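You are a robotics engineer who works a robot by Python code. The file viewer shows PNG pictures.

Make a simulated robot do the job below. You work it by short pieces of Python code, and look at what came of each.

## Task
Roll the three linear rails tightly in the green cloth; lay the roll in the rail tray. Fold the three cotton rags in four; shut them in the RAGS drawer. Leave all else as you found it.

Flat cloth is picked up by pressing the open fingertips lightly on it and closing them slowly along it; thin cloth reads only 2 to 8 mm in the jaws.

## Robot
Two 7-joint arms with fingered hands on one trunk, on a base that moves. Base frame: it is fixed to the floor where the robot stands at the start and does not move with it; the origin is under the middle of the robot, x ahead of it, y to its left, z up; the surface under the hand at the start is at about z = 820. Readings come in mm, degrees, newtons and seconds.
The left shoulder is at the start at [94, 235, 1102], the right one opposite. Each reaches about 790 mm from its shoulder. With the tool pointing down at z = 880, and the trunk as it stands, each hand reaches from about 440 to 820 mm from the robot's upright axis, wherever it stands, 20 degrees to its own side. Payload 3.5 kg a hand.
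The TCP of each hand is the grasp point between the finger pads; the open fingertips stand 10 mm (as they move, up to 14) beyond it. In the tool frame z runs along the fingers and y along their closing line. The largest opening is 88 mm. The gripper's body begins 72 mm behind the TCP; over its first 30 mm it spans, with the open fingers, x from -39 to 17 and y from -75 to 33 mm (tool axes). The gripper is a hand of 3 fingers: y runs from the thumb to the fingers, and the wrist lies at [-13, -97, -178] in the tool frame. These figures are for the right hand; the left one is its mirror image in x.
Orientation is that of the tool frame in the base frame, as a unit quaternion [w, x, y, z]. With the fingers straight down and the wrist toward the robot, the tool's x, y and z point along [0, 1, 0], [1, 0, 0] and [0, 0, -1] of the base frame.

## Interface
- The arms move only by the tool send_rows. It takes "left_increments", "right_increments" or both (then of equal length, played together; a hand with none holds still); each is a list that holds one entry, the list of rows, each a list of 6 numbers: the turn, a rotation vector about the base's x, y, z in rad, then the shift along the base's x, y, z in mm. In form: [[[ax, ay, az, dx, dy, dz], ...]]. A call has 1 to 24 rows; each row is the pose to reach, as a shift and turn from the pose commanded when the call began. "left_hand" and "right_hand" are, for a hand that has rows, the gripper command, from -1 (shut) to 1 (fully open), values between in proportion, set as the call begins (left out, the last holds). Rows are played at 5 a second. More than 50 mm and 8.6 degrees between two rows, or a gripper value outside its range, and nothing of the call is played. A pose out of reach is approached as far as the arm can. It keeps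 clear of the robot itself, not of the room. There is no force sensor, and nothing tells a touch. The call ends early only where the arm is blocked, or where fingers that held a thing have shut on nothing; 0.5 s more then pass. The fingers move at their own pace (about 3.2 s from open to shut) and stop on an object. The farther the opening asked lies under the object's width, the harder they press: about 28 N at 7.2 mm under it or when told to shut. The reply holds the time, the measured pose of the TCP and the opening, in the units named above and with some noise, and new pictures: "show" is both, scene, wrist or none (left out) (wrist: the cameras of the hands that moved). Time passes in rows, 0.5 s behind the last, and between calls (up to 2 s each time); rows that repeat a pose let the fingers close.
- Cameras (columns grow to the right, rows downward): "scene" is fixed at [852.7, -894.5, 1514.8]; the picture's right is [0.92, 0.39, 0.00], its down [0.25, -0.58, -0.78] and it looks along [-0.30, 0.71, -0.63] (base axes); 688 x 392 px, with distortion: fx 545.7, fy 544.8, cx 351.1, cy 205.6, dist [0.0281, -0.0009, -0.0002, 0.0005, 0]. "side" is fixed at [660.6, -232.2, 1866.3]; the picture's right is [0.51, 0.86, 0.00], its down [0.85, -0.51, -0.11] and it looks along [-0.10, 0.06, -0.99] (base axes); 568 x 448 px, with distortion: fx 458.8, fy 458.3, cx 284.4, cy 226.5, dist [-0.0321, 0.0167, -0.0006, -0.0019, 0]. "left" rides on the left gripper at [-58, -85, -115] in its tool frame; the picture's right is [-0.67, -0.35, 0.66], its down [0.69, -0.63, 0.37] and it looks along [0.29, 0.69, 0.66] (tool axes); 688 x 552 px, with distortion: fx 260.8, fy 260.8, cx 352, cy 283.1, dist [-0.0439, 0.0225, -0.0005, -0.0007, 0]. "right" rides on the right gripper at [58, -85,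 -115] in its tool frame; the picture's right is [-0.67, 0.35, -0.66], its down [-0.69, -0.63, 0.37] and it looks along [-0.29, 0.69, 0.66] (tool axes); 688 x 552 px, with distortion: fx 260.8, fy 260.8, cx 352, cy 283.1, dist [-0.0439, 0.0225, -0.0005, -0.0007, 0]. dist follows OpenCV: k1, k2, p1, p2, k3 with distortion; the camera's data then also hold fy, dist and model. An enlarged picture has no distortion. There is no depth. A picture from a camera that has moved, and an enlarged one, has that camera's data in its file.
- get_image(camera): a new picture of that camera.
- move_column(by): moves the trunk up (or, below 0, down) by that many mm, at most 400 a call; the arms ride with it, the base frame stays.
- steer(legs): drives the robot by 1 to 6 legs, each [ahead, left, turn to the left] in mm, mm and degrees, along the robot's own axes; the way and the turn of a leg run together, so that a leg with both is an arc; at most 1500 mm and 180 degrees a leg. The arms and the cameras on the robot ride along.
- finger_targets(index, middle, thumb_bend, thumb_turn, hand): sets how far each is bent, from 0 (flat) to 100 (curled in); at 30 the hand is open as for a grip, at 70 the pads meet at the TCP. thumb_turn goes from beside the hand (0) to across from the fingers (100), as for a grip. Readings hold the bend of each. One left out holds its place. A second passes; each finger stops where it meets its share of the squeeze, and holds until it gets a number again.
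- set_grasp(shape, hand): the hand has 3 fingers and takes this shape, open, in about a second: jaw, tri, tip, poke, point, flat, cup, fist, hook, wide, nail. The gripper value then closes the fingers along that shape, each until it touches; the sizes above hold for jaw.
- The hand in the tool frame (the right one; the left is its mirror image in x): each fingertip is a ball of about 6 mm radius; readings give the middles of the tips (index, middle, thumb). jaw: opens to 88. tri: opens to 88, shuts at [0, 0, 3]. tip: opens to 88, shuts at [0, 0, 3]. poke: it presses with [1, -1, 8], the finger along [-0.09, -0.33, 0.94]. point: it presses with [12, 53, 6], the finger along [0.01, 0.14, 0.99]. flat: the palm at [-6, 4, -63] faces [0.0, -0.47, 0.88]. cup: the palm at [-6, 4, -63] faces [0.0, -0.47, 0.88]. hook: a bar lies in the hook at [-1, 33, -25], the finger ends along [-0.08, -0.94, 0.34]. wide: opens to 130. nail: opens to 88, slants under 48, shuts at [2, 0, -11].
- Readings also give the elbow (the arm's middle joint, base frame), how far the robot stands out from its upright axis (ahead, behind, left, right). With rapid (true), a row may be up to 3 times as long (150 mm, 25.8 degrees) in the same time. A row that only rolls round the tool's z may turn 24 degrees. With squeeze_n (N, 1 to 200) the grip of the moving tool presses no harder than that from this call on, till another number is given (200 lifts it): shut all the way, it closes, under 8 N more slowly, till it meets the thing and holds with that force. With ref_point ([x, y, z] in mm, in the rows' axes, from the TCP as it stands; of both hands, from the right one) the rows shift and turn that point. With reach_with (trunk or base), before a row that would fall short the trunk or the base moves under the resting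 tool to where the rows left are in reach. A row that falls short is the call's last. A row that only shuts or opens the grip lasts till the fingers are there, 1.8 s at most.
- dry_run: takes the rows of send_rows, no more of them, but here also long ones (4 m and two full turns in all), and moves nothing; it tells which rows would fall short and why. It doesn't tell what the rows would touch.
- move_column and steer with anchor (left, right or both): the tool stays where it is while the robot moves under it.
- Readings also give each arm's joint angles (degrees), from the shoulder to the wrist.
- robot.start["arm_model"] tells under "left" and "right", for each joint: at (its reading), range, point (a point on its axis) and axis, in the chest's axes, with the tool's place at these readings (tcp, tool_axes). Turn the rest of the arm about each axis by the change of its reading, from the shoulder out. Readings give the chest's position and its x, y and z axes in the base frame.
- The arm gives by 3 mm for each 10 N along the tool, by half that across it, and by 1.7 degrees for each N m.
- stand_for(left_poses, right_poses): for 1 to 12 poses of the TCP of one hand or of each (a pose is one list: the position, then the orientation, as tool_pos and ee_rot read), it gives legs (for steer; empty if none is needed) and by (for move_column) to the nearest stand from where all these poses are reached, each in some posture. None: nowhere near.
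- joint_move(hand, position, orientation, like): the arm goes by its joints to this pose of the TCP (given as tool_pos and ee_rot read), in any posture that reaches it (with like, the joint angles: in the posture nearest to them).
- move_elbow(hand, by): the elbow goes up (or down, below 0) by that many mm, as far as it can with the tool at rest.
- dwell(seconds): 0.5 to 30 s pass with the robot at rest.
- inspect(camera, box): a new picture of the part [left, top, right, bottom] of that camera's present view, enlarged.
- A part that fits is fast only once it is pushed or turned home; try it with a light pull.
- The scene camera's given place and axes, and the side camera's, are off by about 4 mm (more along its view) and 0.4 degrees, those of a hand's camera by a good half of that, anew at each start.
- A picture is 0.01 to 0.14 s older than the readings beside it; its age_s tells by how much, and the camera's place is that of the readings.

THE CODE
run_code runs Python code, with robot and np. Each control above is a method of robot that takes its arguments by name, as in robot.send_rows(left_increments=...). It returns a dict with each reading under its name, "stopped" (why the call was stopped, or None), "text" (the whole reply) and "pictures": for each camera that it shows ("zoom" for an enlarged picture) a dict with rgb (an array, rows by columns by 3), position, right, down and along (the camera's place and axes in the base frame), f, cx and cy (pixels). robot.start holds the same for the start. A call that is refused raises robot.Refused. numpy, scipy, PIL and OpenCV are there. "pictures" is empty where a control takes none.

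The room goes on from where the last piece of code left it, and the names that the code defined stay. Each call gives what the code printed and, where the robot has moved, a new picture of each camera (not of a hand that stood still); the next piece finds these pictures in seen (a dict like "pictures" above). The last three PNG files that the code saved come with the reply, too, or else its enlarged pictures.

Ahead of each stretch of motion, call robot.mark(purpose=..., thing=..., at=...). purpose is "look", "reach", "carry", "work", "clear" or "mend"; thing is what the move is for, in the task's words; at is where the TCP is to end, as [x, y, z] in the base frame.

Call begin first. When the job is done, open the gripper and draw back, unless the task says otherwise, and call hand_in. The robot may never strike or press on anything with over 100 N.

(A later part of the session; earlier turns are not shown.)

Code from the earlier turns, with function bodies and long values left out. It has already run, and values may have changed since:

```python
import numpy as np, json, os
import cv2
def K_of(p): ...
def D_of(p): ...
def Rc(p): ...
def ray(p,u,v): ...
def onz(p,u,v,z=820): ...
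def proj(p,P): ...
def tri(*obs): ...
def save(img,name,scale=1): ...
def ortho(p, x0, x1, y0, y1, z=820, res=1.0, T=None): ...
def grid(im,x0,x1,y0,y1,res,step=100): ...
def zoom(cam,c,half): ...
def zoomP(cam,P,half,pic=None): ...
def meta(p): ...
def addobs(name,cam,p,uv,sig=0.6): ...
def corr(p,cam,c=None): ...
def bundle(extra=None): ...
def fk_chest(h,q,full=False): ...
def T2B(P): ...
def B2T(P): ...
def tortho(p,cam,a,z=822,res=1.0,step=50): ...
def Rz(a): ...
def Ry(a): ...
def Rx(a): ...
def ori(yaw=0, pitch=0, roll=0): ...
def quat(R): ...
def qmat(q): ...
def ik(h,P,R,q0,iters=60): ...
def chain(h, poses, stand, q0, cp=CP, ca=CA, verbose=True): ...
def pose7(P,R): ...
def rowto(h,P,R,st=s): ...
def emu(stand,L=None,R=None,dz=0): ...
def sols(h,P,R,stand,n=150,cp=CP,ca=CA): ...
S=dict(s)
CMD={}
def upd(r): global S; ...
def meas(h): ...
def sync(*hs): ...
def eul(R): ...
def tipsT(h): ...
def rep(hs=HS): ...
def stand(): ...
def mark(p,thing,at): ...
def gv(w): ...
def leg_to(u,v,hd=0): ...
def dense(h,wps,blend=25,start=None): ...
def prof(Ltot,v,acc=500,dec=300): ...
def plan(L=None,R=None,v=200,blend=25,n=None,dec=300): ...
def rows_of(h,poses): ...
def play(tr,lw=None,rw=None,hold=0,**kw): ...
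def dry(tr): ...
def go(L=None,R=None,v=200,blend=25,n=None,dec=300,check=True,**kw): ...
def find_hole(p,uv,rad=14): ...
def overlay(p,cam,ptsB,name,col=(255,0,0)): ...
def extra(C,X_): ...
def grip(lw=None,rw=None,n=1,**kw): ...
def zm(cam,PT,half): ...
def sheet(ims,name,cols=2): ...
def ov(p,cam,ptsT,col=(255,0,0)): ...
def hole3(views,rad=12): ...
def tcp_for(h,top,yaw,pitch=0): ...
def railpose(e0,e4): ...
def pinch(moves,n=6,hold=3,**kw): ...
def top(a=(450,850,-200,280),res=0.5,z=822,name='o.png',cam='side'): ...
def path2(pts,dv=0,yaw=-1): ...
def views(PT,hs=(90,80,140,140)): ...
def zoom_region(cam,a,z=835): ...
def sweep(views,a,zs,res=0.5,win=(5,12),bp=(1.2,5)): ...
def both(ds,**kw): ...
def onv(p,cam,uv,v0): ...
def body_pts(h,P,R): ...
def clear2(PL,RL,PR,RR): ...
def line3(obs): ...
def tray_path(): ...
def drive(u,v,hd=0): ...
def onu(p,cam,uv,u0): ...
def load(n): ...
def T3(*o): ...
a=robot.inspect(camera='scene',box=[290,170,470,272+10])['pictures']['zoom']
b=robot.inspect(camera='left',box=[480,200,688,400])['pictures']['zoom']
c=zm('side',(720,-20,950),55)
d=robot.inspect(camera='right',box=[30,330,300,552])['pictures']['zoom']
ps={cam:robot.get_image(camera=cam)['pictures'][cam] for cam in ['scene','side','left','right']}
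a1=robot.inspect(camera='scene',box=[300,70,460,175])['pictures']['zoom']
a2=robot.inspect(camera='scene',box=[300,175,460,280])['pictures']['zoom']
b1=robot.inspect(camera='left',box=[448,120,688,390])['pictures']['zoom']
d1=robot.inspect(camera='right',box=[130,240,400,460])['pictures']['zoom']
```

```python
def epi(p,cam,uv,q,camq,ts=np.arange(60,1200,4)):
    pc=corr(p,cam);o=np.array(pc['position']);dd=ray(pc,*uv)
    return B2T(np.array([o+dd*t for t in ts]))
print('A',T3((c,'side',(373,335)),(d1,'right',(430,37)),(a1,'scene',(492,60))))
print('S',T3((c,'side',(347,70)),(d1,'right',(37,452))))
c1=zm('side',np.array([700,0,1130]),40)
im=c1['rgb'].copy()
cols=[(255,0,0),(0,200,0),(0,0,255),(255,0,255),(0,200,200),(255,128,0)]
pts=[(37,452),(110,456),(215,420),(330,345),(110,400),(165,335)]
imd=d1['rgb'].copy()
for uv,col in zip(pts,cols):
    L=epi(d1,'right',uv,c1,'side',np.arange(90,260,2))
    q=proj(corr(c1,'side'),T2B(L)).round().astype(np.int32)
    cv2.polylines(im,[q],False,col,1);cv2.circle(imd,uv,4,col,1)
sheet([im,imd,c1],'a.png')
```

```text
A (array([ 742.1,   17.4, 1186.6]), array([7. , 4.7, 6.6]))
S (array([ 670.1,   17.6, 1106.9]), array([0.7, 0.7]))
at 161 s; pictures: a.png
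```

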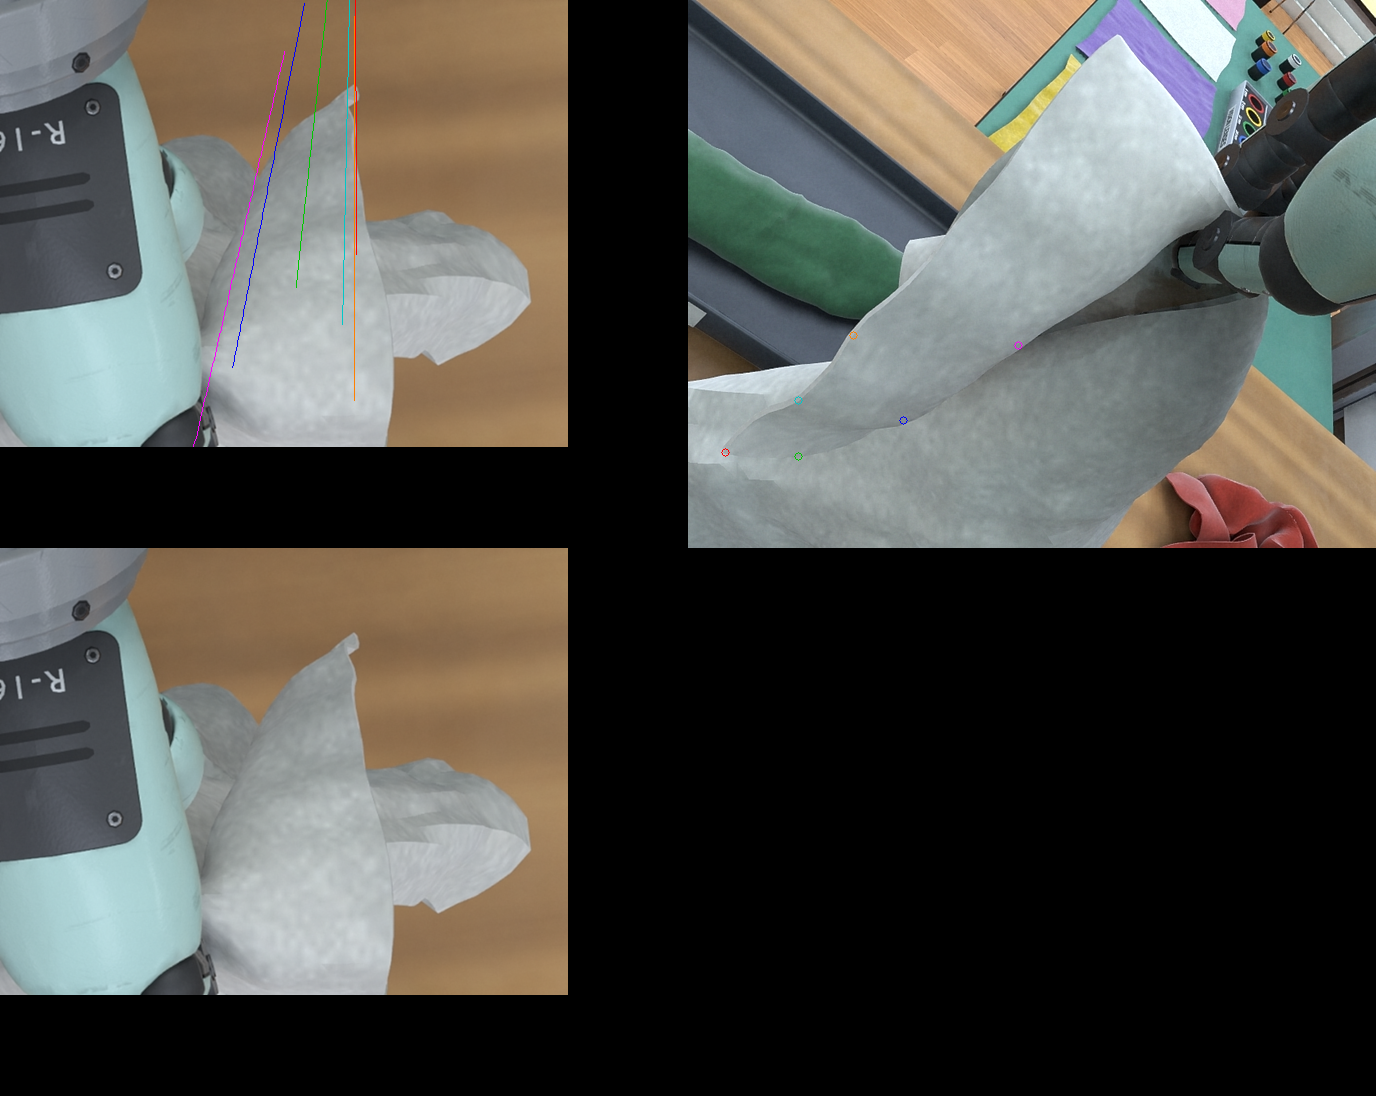

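```python
for cu,du in [((316,113),(110,456)),((271,157),(215,420)),((225,265),(330,345)),((348,106),(110,400)),((355,150),(165,335)),((356,86),(37,452))]:
    print(cu,T3((c1,'side',cu),(d1,'right',du)))
print('A2',T3((c,'side',(373,335)),(d1,'right',(430,37))))
print(S.get('right_elbow'),[k for k in S.keys()])
```

```text
(316, 113) (array([ 674.3,    8.3, 1109. ]), array([0.2, 0.2]))
(271, 157) (array([ 683.4,   -2.3, 1119.6]), array([0.3, 0.3]))
(225, 265) (array([ 706.6,  -14.7, 1125.9]), array([1.1, 1.1]))
(348, 106) (array([ 674.2,   16.6, 1124.3]), array([0.1, 0.1]))
(355, 150) (array([ 684.5,   17.1, 1130.8]), array([0.1, 0.1]))
(356, 86) (array([ 669.4,   18.5, 1108.8]), array([0.1, 0.1]))
A2 (array([ 749.8,   17.9, 1178.1]), array([1.2, 1.2]))
[418.0, -510.0, 1193.0] ['stopped', 'text', 'clock', 'left_tool_pos', 'left_ee_rot', 'left_width', 'left_shape', 'left_bend', 'left_fingertips', 'left_joint angles', 'left_elbow', 'right_tool_pos', 'right_ee_rot', 'right_width', 'right_shape', 'right_bend', 'right_fingertips', 'right_joint angles', 'right_elbow', 'trunk travel left (down, up)', 'robot x, y, heading', 'stands out', 'chest position', 'chest axes', 'pictures', 'arm_model', "left joints allow a turn about the tool's z of", "right joints allow a turn about the tool's z of", 'taken']
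at 161 s; pictures: none, as the robot has not moved
```

```python
PR,RR=meas('right')
G=np.array([685,7,1125.])
for o in [(0,15,-85),(5,20,-80),(10,25,-80),(0,10,-70),(0,0,-70)]:
    R=ori(*o);P=G-3*R[:,2]
    tr=plan(L=[(P-70*R[:,2]+[0,0,-5],R),(P,R)])
    print(o,'clear',round(clear2(P,R,PR,RR),1),np.round(R.T,2).tolist());dry(tr)
```

```text
(0, 15, -85) clear 58.3 [[-0.26, 0.09, -0.96], [0.97, 0.0, -0.26], [-0.02, -1.0, -0.08]]
dry(10 rows): every row is in reach
(5, 20, -80) clear 45.7 [[-0.35, 0.14, -0.93], [0.94, 0.08, -0.34], [0.03, -0.99, -0.16]]
dry(10 rows): every row is in reach
(10, 25, -80) clear 40.2 [[-0.44, 0.1, -0.89], [0.89, 0.16, -0.42], [0.1, -0.98, -0.16]]
dry(10 rows): every row is in reach
(0, 10, -70) clear 33.7 [[-0.16, 0.34, -0.93], [0.98, 0.0, -0.17], [-0.06, -0.94, -0.34]]
dry(11 rows): every row is in reach
(0, 0, -70) clear 38.5 [[0.0, 0.34, -0.94], [1.0, 0.0, 0.0], [0.0, -0.94, -0.34]]
dry(11 rows): every row is in reach
at 161 s; pictures: scene, side
```

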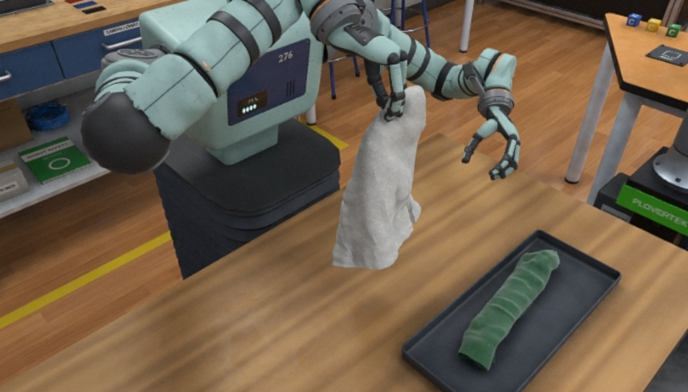

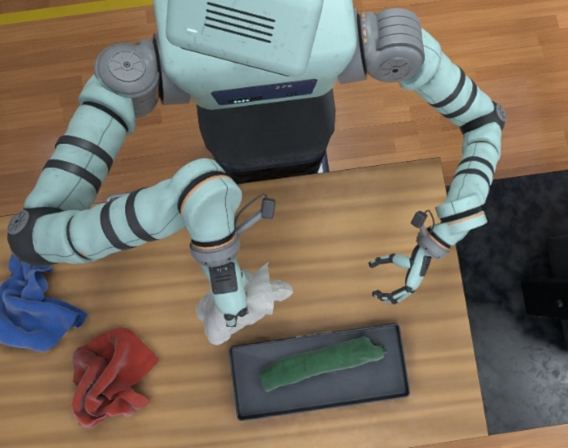

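```python
R=ori(5,20,-82);P=G-3*R[:,2]
mark('reach','grey cotton rag (corner)',P)
go(L=[(P-70*R[:,2]+[0,0,-5],R),(P,R)],v=180,lw=40)
a,c,b,d=views(G,(45,45,110,140))
print(tipsT('left'))
```

```text
dry(11 rows): every row is in reach
left joints allow a turn about the tool's z of: [360.0, -10.0]
L t=163.7 [ 684.8    9.5 1125.9] ypr [  4.9  20.1 -81.8] dev [-0.1 -0.5  0.5] w 39.5 bend [52.0, 52.0, 52.0, 100.0] q [ 67  36 -26 132  71 -88 162]
[[ 711.542    7.867 1121.281]
 [ 706.098    9.038 1108.203]
 [ 659.57     3.124 1135.516]]
at 164 s; pictures: scene, left, side, a.png
```

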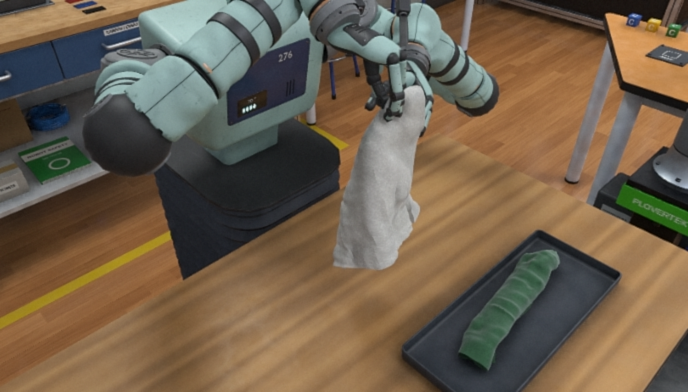

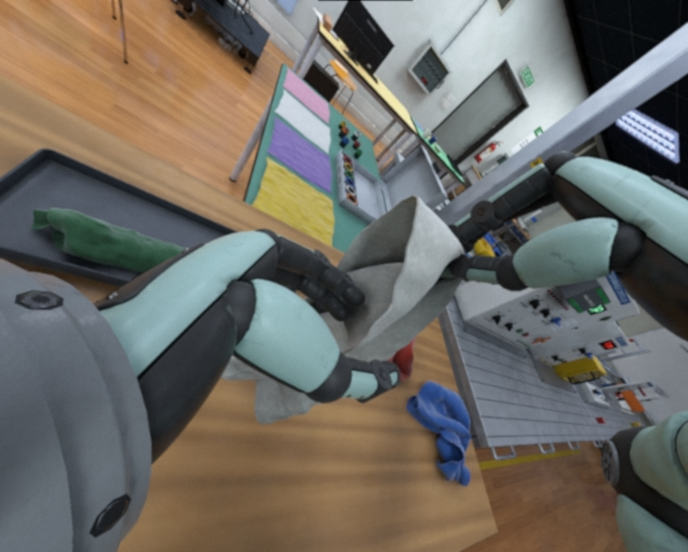

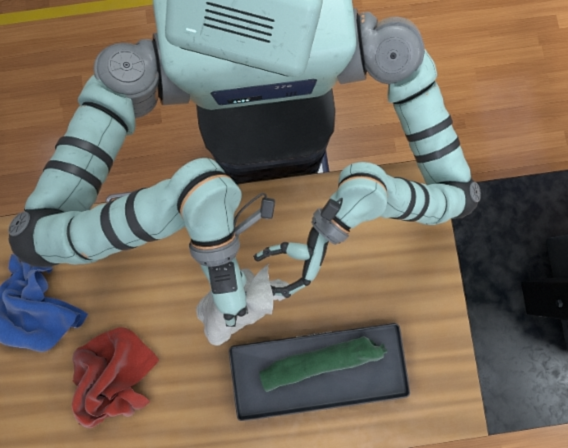

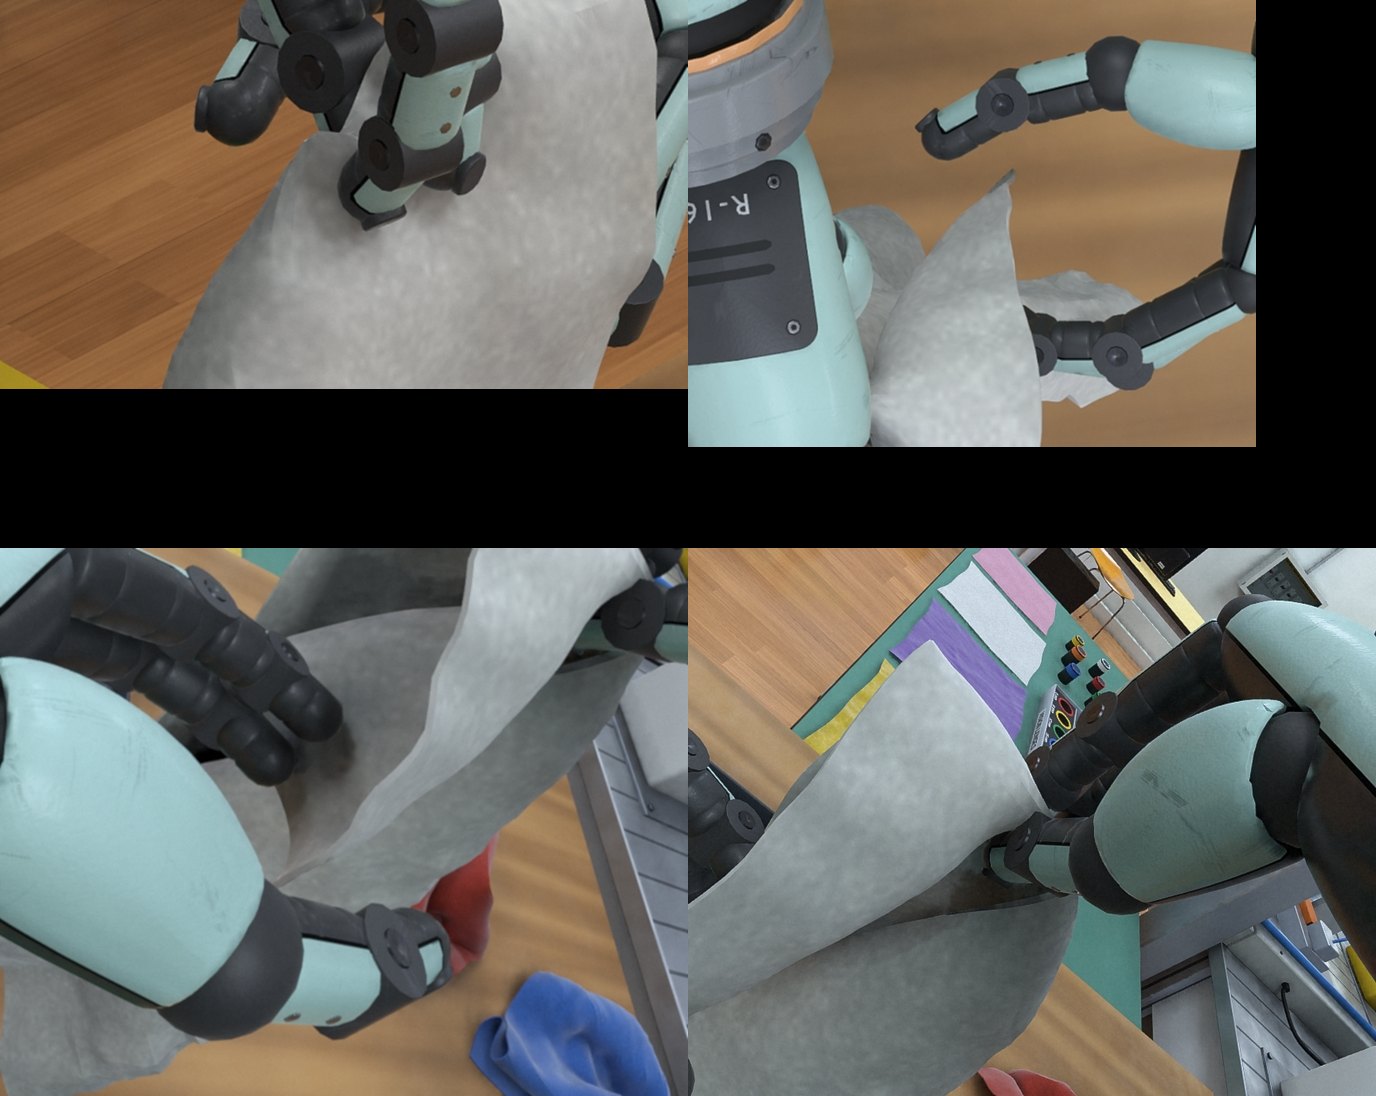

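```python
pinch({'left':(3,-2,3)},n=4,hold=4)
a,c,b,d=views(G,(45,45,110,140))
d=zm('right',G,110);sheet([a,c,b,d],'a.png')
RL=ori(0,-20,-15);RR=ori(0,0,55)
tr=plan(L=[(np.array([700,45,1150.]),ori(3,10,-65)),(np.array([720,80,1205.]),RL)],R=[(np.array([725,-90,1180.]),ori(0,-18,10)),(np.array([700,-170,1010.]),RR)])
dry(tr);print([round(clear2(*l,*r)) for l,r in zip(tr['left'],tr['right'])])
```

```text
left joints allow a turn about the tool's z of: [360.0, -10.0]
L t=166.0 [ 688.     7.9 1129.3] ypr [  5.   20.1 -82. ] dev [ 0.2 -0.   0.9] w 0.0 bend [69.0, 70.0, 70.0, 100.0] q [ 68  36 -26 131  72 -87 162]
dry(14 rows): every row is in reach
[58, 78, 110, 131, 143, 159, 179, 200, 224, 248, 270, 284, 291, 295]
at 167 s; pictures: scene, left, side, a.png
```

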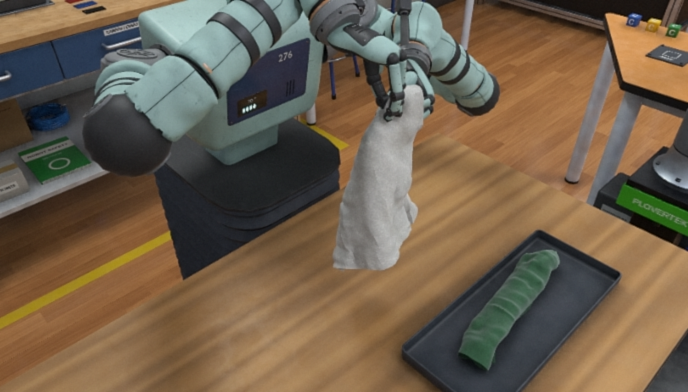

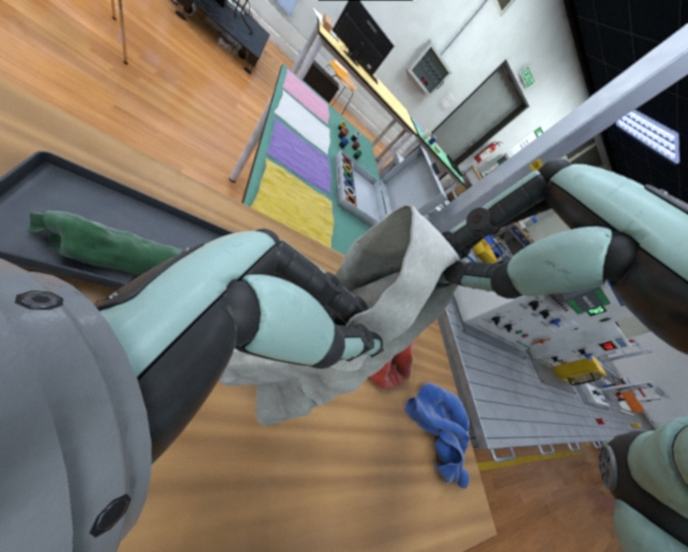

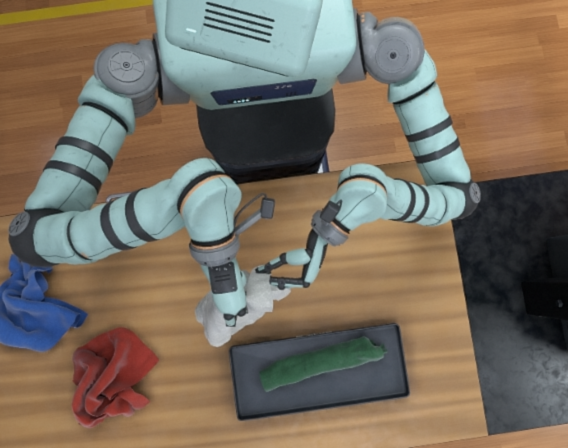

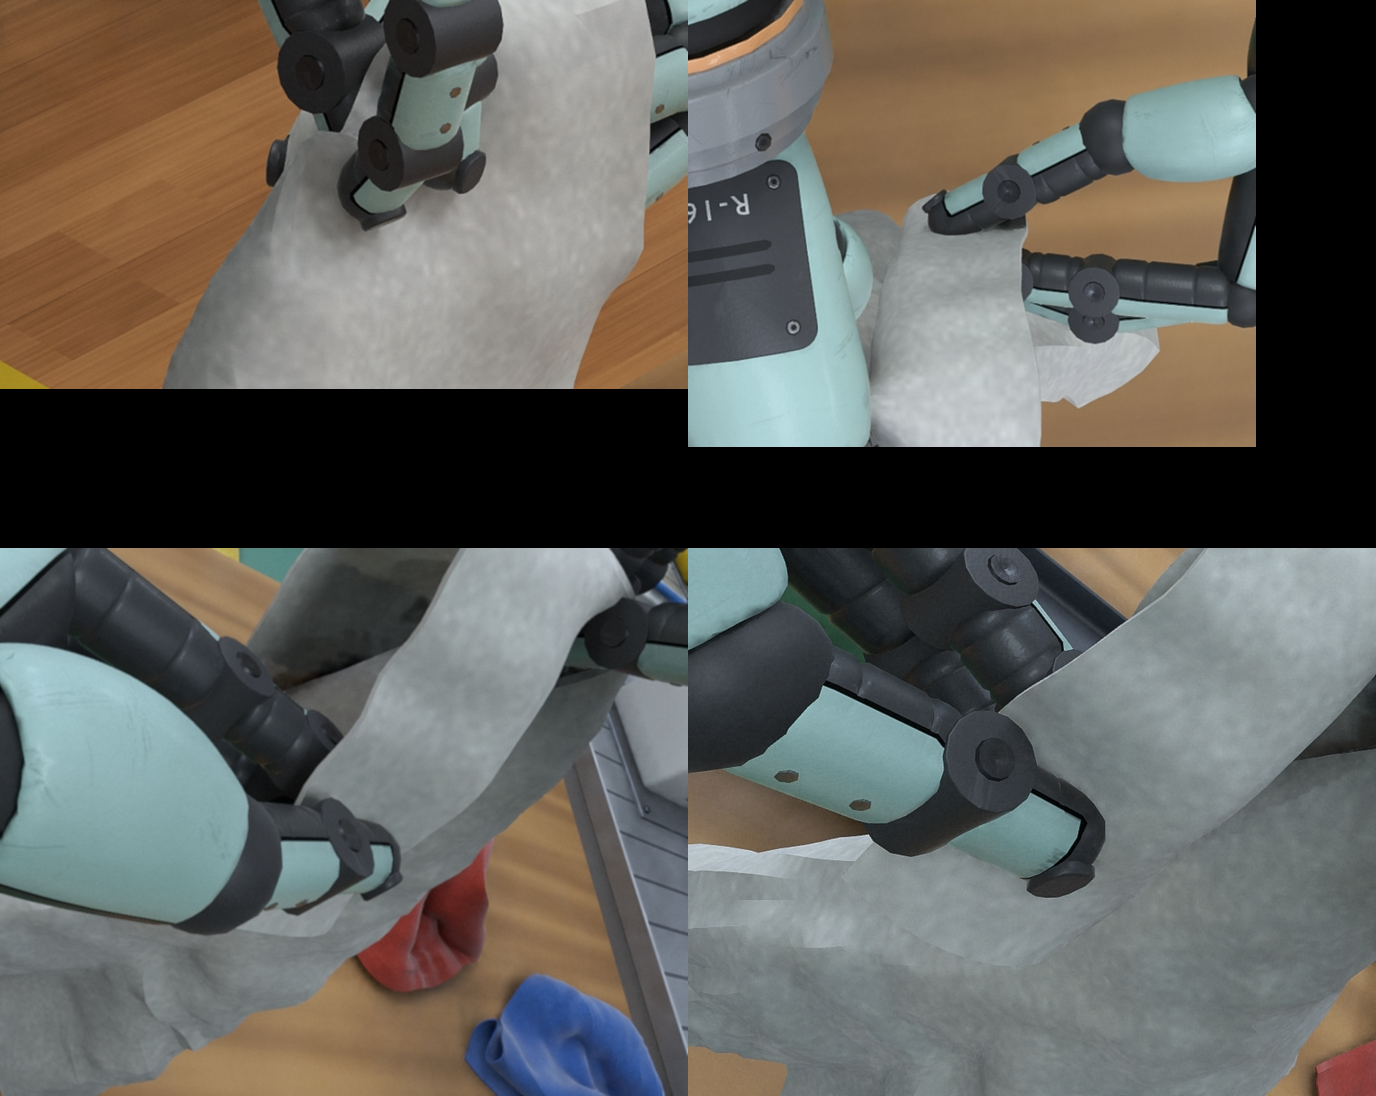

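```python
mark('work','grey cotton rag (hang by a corner)',(720,80,1205))
tr['left']=[CMD['left']]*2+tr['left'];tr['right']=[CMD['right']]*2+tr['right']
play(tr,rw=40)
def look_hang(PT,hs=(120,110,150,170),name='a.png'):
    a=zm('scene',PT,hs[0]);c=zm('side',PT,hs[1]);b=zm('left',PT,hs[2]);d=zm('right',PT,hs[3])
    sheet([a,c,b,d],name);return a,c,b,d
a,c,b,d=look_hang(np.array([720,60,1000.]),(130,70,150,190))
```

```text
left joints allow a turn about the tool's z of: [130.0, -80.0]
right joints allow a turn about the tool's z of: [90.0, -90.0]
L t=171.9 [ 719.7   79.3 1205.9] ypr [ -0.  -19.6 -15. ] dev [-0.3 -0.7  0.9] w 0.0 bend [70.0, 71.0, 70.0, 100.0] q [ 110   51  -43  116  105 -123  127]
R t=171.9 [ 699.2 -170.1 1010.4] ypr [ 0.1  0.2 54.9] dev [-0.8 -0.1  0.4] w 40.2 bend [51.0, 52.0, 51.0, 100.0] q [ 28  45  18 125 108 -94  83]
at 172 s; pictures: scene, right, left, side, a.png
```

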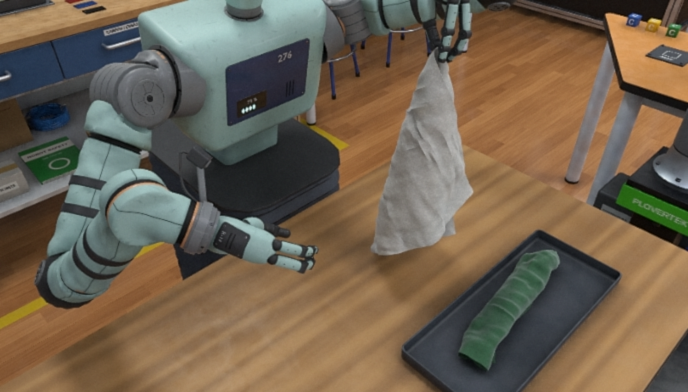

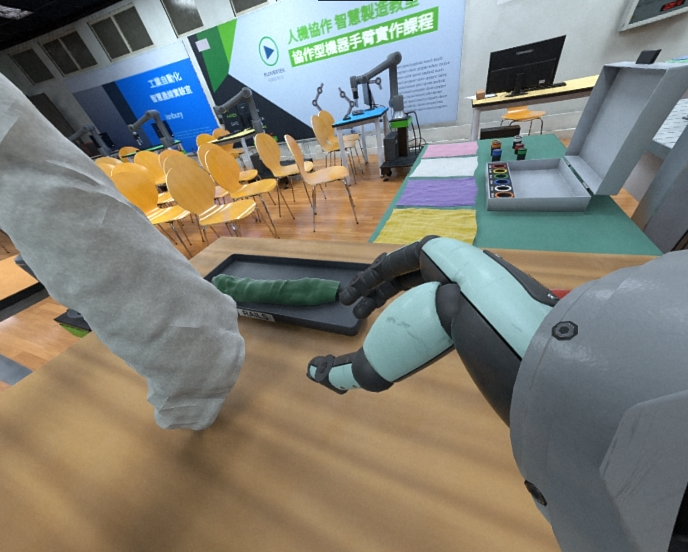

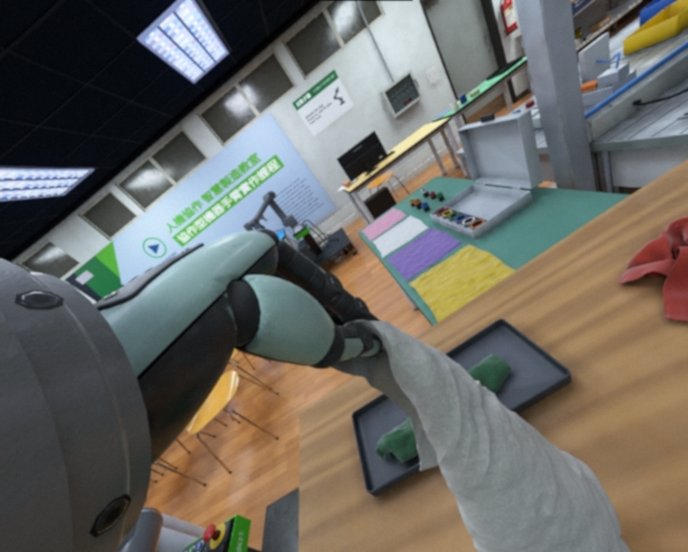

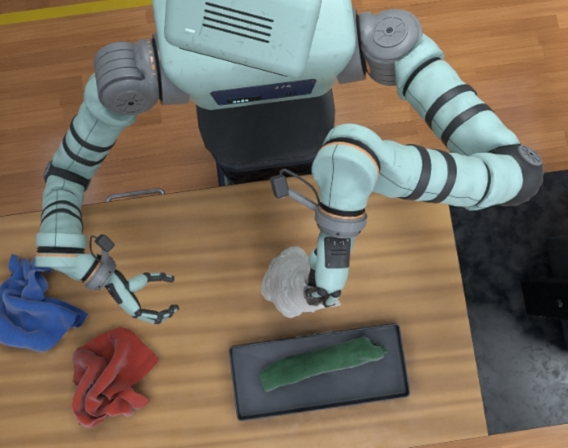

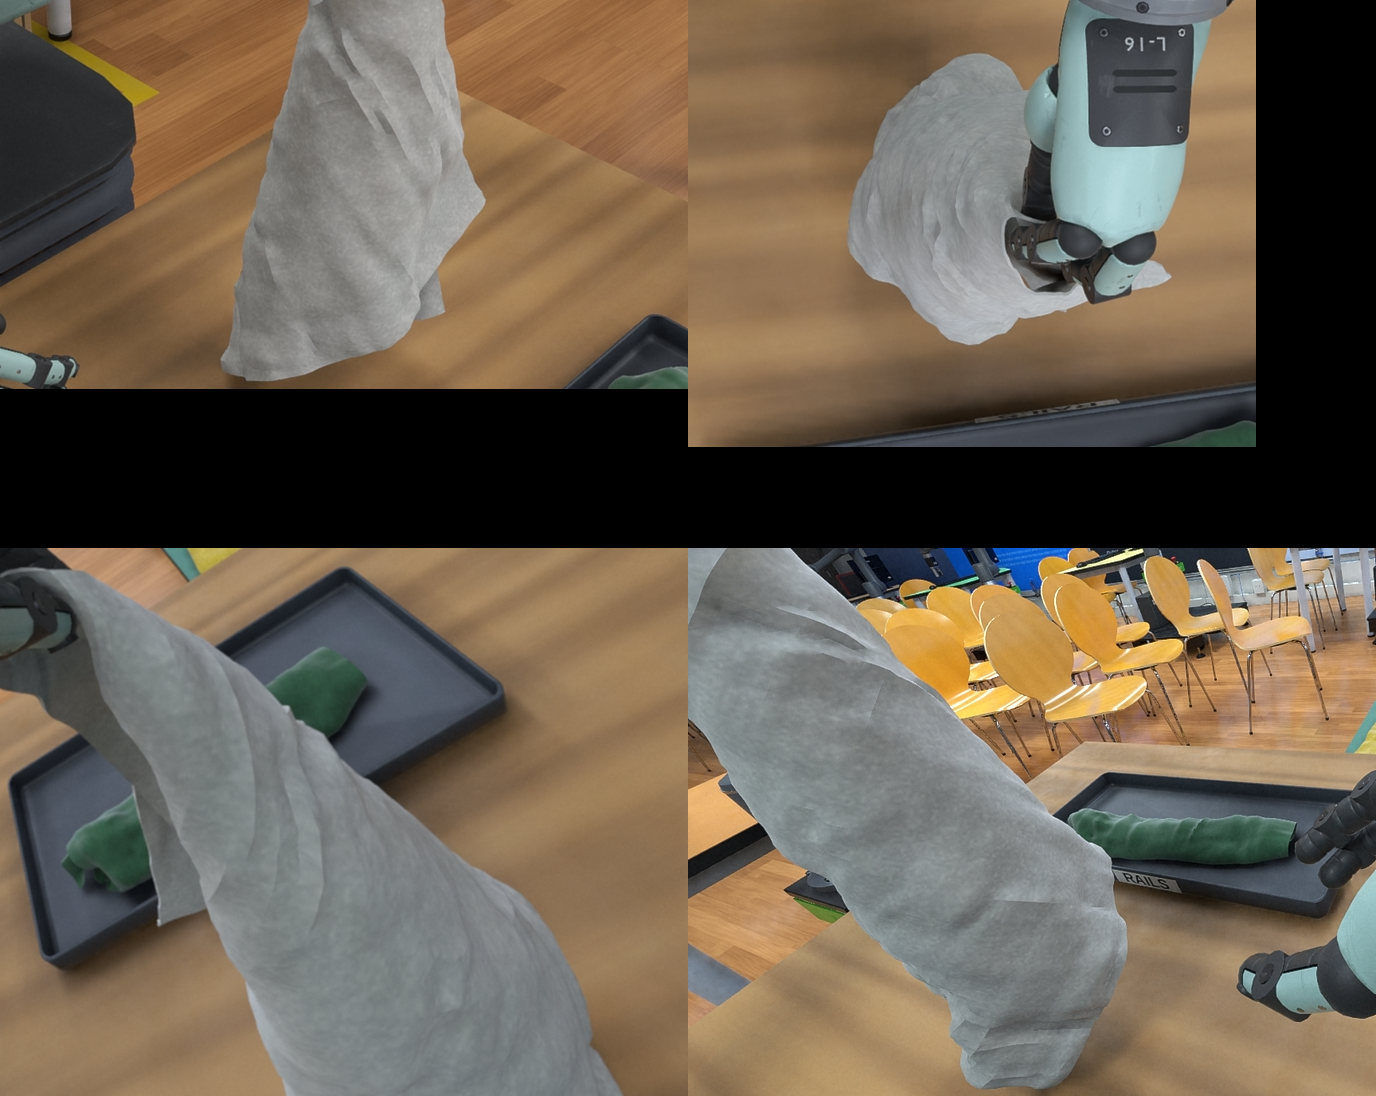

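```python
C1,e=T3((a,'scene',(485,201)),(c,'side',(483,274)),(b,'left',(159,376)));print('C1',C1,e)
PL,RL=meas('left');pin=PL+3*RL[:,2]-3.5*RL[:,1];print('pin',pin,'dist',np.linalg.norm(C1-pin))
print('edge3',T3((a,'scene',(437,268)),(c,'side',(390,305))))
print('bottom',T3((a,'scene',(245,380)),(d,'right',(290,538))),T3((a,'scene',(221,362)),(d,'right',(380,533))))
for yw in (-100,-120,-135,-150,-170):
  for P in [(640,40,1200)]:
    R=Rz(yw)@RL
    print(yw,P,end=' ');dry(plan(L=[(np.array(P,float),R)]))
for yw in (20,40,60,80):
    print('R',yw,end=' ');dry(plan(R=[(np.array([690,-10,950.]),ori(yw,0,75))]))
```

```text
C1 [758.1 150.6 967.9] [1.2 1.3 2.2]
pin [ 717.386   78.56  1201.995] dist 248.28994956692972
edge3 (array([765.2, 104.5, 944.7]), array([3.4, 3.4]))
bottom (array([639.4,  76.2, 809.3]), array([22.7, 22.7])) (array([654.7,  21.9, 837.9]), array([4.9, 4.9]))
-100 (640, 40, 1200) dry(17 rows): every row is in reach
-120 (640, 40, 1200) dry(19 rows): left hand would fall short: row 17, 18, 19 (row 17: joint 5 at its end (1 is at the shoulder); short by 5.0 mm and 6.0 degrees; another posture of the arm reaches the last pose; with reach_with the robot looks for a place from which the rows are in reach)
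-135 (640, 40, 1200) dry(21 rows): left hand would fall short: row 17, 18, 19, 20, 21 (row 17: joint 5 at its end (1 is at the shoulder); short by 6.0 mm and 9.0 degrees; another posture of the arm reaches the last pose; with reach_with the robot looks for a place from which the rows are in reach)
-150 (640, 40, 1200) dry(23 rows): left hand would fall short: row 17, 18, 19, 20, 21, 22, 23 (row 17: joint 5 at its end (1 is at the shoulder); short by 6.0 mm and 10.0 degrees; the last pose is in reach with the trunk moved by 50.0 mm; with reach_with the robot looks for a place from which the rows are in reach)
-170 (640, 40, 1200) dry(26 rows): left hand would fall short: row 16, 17, 18, 19, 20, 21, 22, 23, 24 (row 16: joint 5 at its end (1 is at the shoulder); short by 5.0 mm and 10.0 degrees; no clear posture reaches the last pose from here; it does with the base 100.0 mm ahead and 0.0 to the left; it does with the tool turned by [-26.0, -15.0, 2.0] degrees about the base axes; with reach_with the robot looks for a place from which the rows are in reach)
R 20 dry(7 rows): every row is in reach
R 40 dry(9 rows): every row is in reach
R 60 dry(12 rows): every row is in reach
R 80 dry(14 rows): right hand would fall short: row 12, 13, 14 (row 12: joint 5 at its end (1 is at the shoulder); short by 10.0 mm and 5.0 degrees; another posture of the arm reaches the last pose; with reach_with the robot looks for a place from which the rows are in reach)
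at 174 s; pictures: scene, side
```

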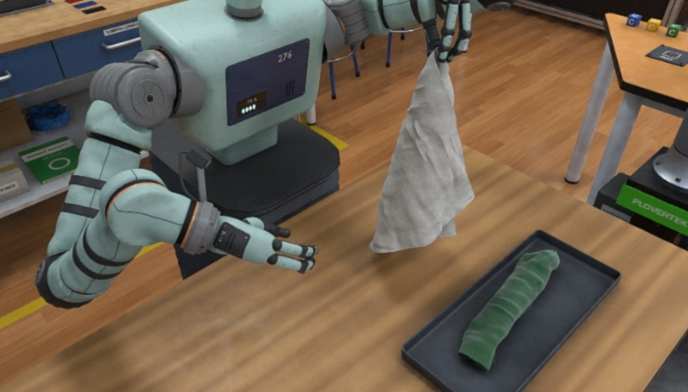

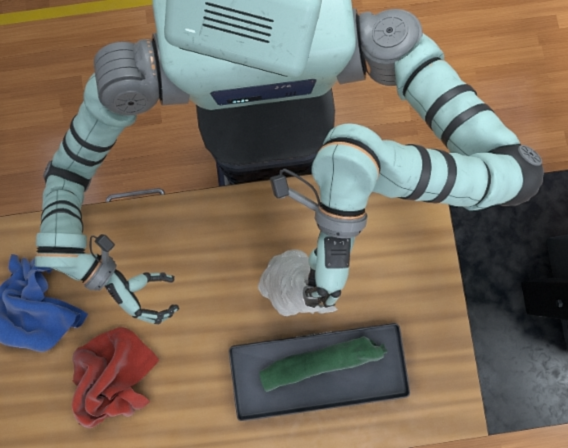

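```python
def ok(L=None,R=None,**k):
    tr=plan(L,R,**k)
    N=len(next(iter(tr.values())));idx=np.unique(np.linspace(0,N-1,min(N,24)).round().astype(int))
    t=robot.dry_run(**{h+'_increments':[rows_of(h,[tr[h][i] for i in idx])] for h in tr})['text']
    return 'every row is in reach' in t
for P in [(640,40,1200),(660,-30,1200),(620,-30,1200),(680,30,1200)]:
  for pr in [(-20,-15),(-20,10),(-40,0),(-40,-20),(-5,0)]:
    best=None
    for yw in (-110,-125,-140,-155):
        if ok(L=[(np.array(P,float),ori(yw,*pr))]): best=yw
        else: break
    print(P,pr,best)
```

```text
(640, 40, 1200) (-20, -15) -110
(640, 40, 1200) (-20, 10) -125
(640, 40, 1200) (-40, 0) -125
(640, 40, 1200) (-40, -20) -110
(640, 40, 1200) (-5, 0) -110
(660, -30, 1200) (-20, -15) -110
(660, -30, 1200) (-20, 10) -140
(660, -30, 1200) (-40, 0) -125
(660, -30, 1200) (-40, -20) -110
(660, -30, 1200) (-5, 0) -125
(620, -30, 1200) (-20, -15) -110
(620, -30, 1200) (-20, 10) -140
(620, -30, 1200) (-40, 0) -140
(620, -30, 1200) (-40, -20) -125
(620, -30, 1200) (-5, 0) -125
(680, 30, 1200) (-20, -15) -110
(680, 30, 1200) (-20, 10) -125
(680, 30, 1200) (-40, 0) -125
(680, 30, 1200) (-40, -20) -110
(680, 30, 1200) (-5, 0) -110
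at 174 s; pictures: scene, side
```

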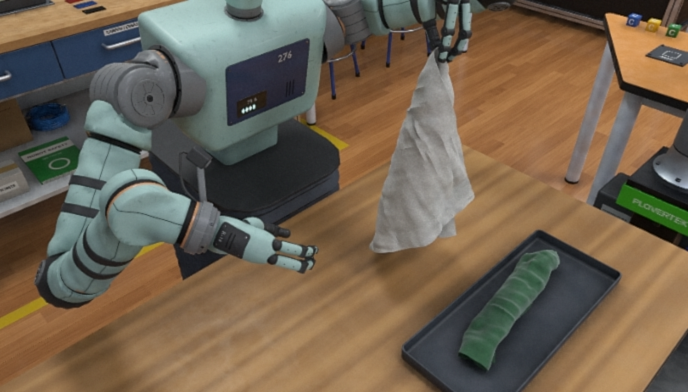

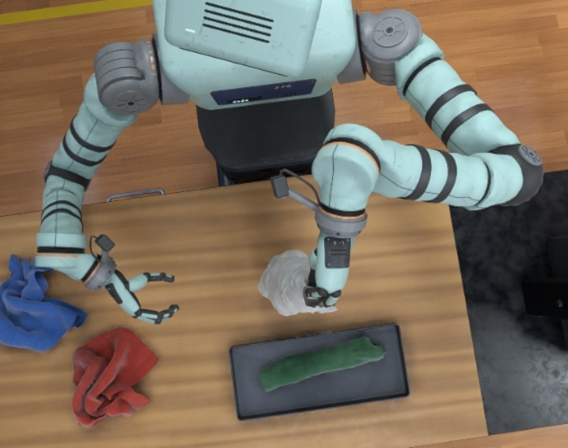

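```python
L=[(np.array([660,20,1212.]),ori(-128,-25,10))];Rr=[(np.array([735,-135,985.]),ori(35,0,68))]
mark('reach','grey cotton rag (second corner)',(700,-60,975))
go(L=L,R=Rr,n=18)
a,c,b,d=look_hang(np.array([680,-30,980.]),(110,70,130,170))
```

```text
dry(19 rows): every row is in reach
left joints allow a turn about the tool's z of: [0.0, -170.0]
right joints allow a turn about the tool's z of: [90.0, -40.0]
L t=178.5 [ 660.2   19.  1213. ] ypr [-128.  -25.   10.] dev [ 0.2 -1.   1. ] w 0.0 bend [71.0, 71.0, 70.0, 100.0] q [  96   24  -14   78  157 -121    0]
R t=178.5 [ 734.1 -134.6  985.2] ypr [34.9  0.5 68.2] dev [-0.9  0.4  0.2] w 40.2 bend [51.0, 52.0, 51.0, 100.0] q [  44   38    5   89  142 -109   56]
at 179 s; pictures: scene, right, left, side, a.png
```

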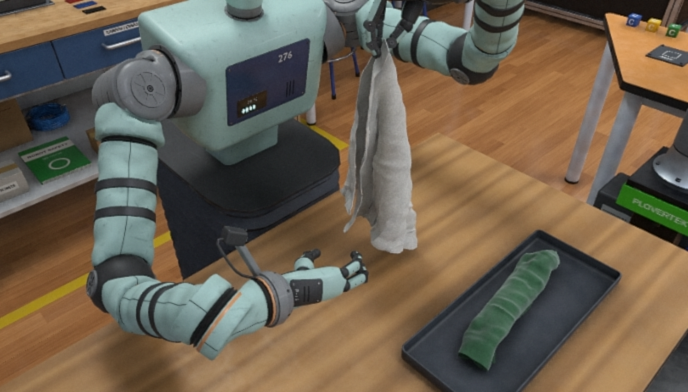

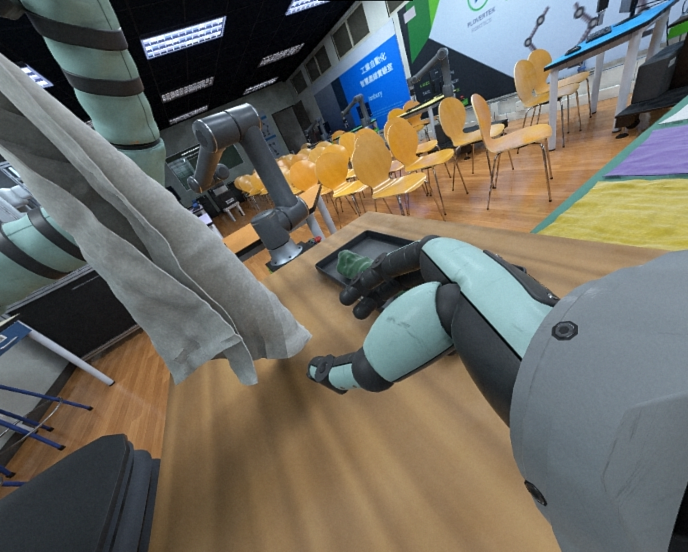

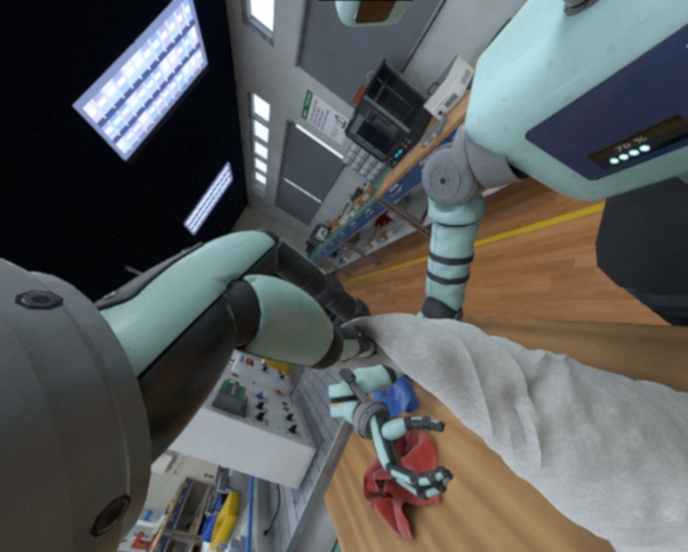

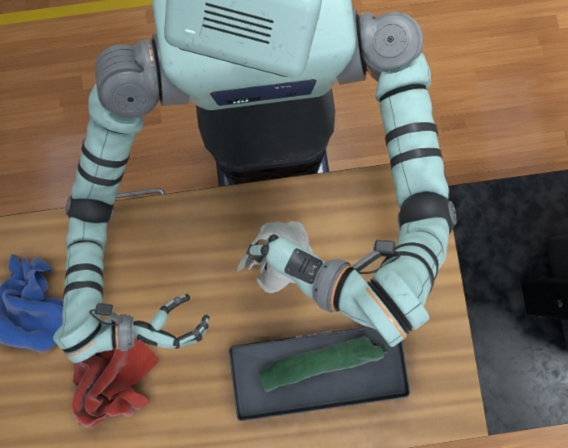

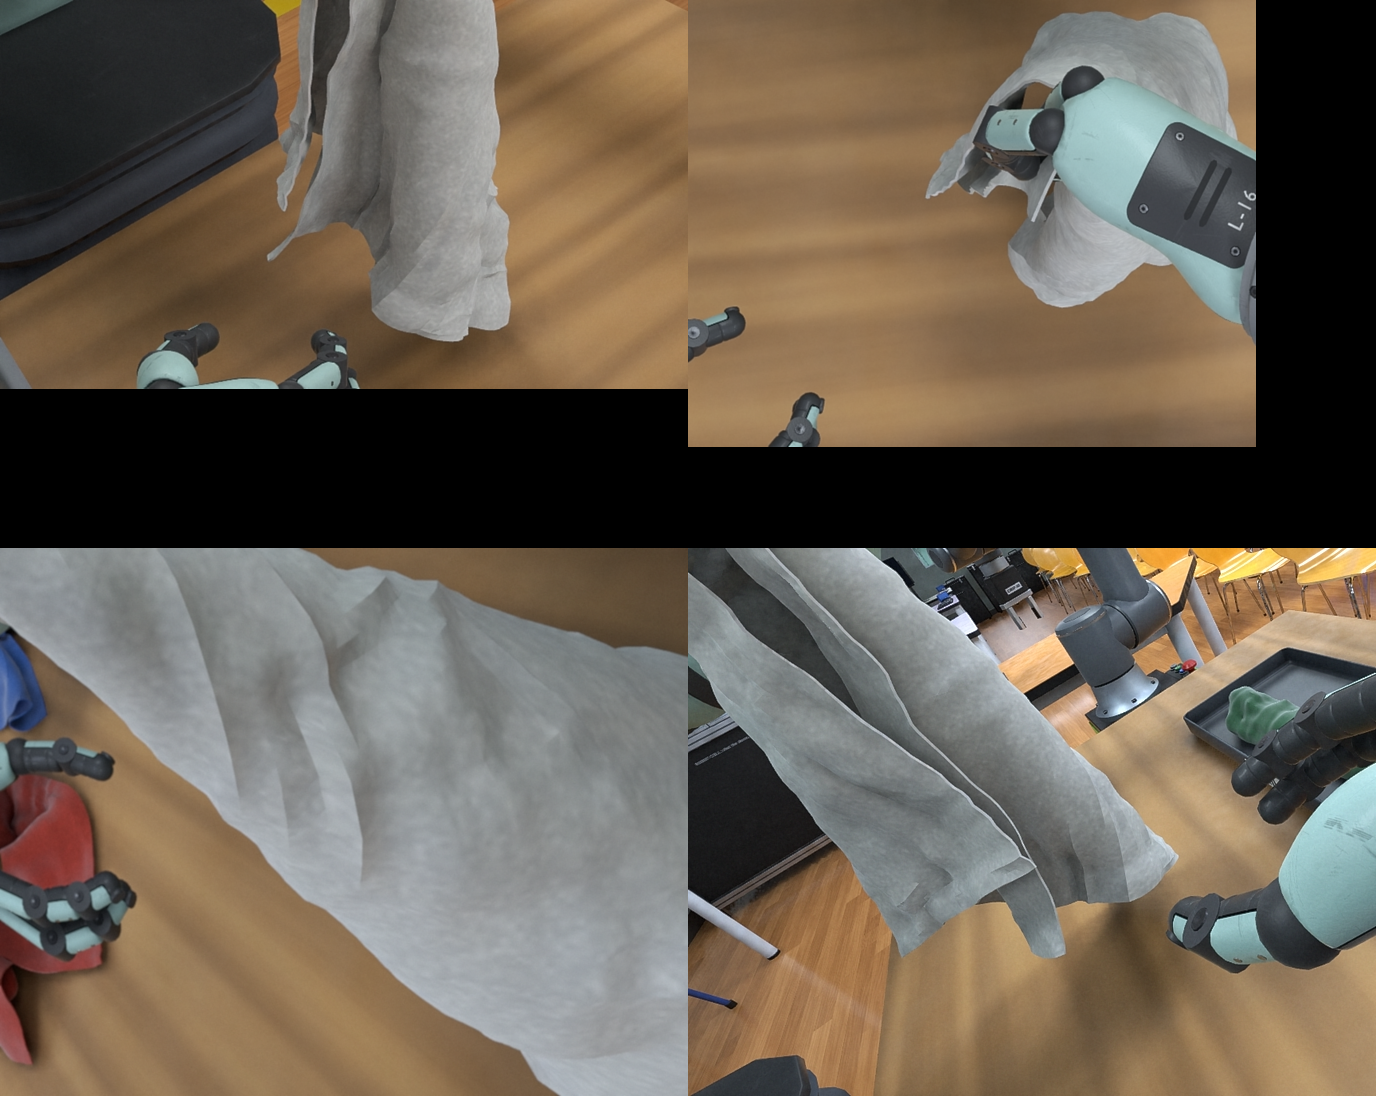

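```python
print('C1',T3((a,'scene',(283,210)),(c,'side',(238,197)),(d,'right',(345,318))))
print('C2',T3((a,'scene',(268,259)),(d,'right',(372,405))))
Q=np.array([655,-40,965.])
a=zm('scene',Q,50);c=zm('side',Q,40);d=zm('right',Q,85);sheet([a,c,d],'a.png')
```

```text
C1 (array([666.1, -53.7, 975.3]), array([4.6, 3. , 5.7]))
C2 (array([657.1, -62.3, 940.4]), array([2.6, 2.6]))
at 181 s; pictures: a.png
```

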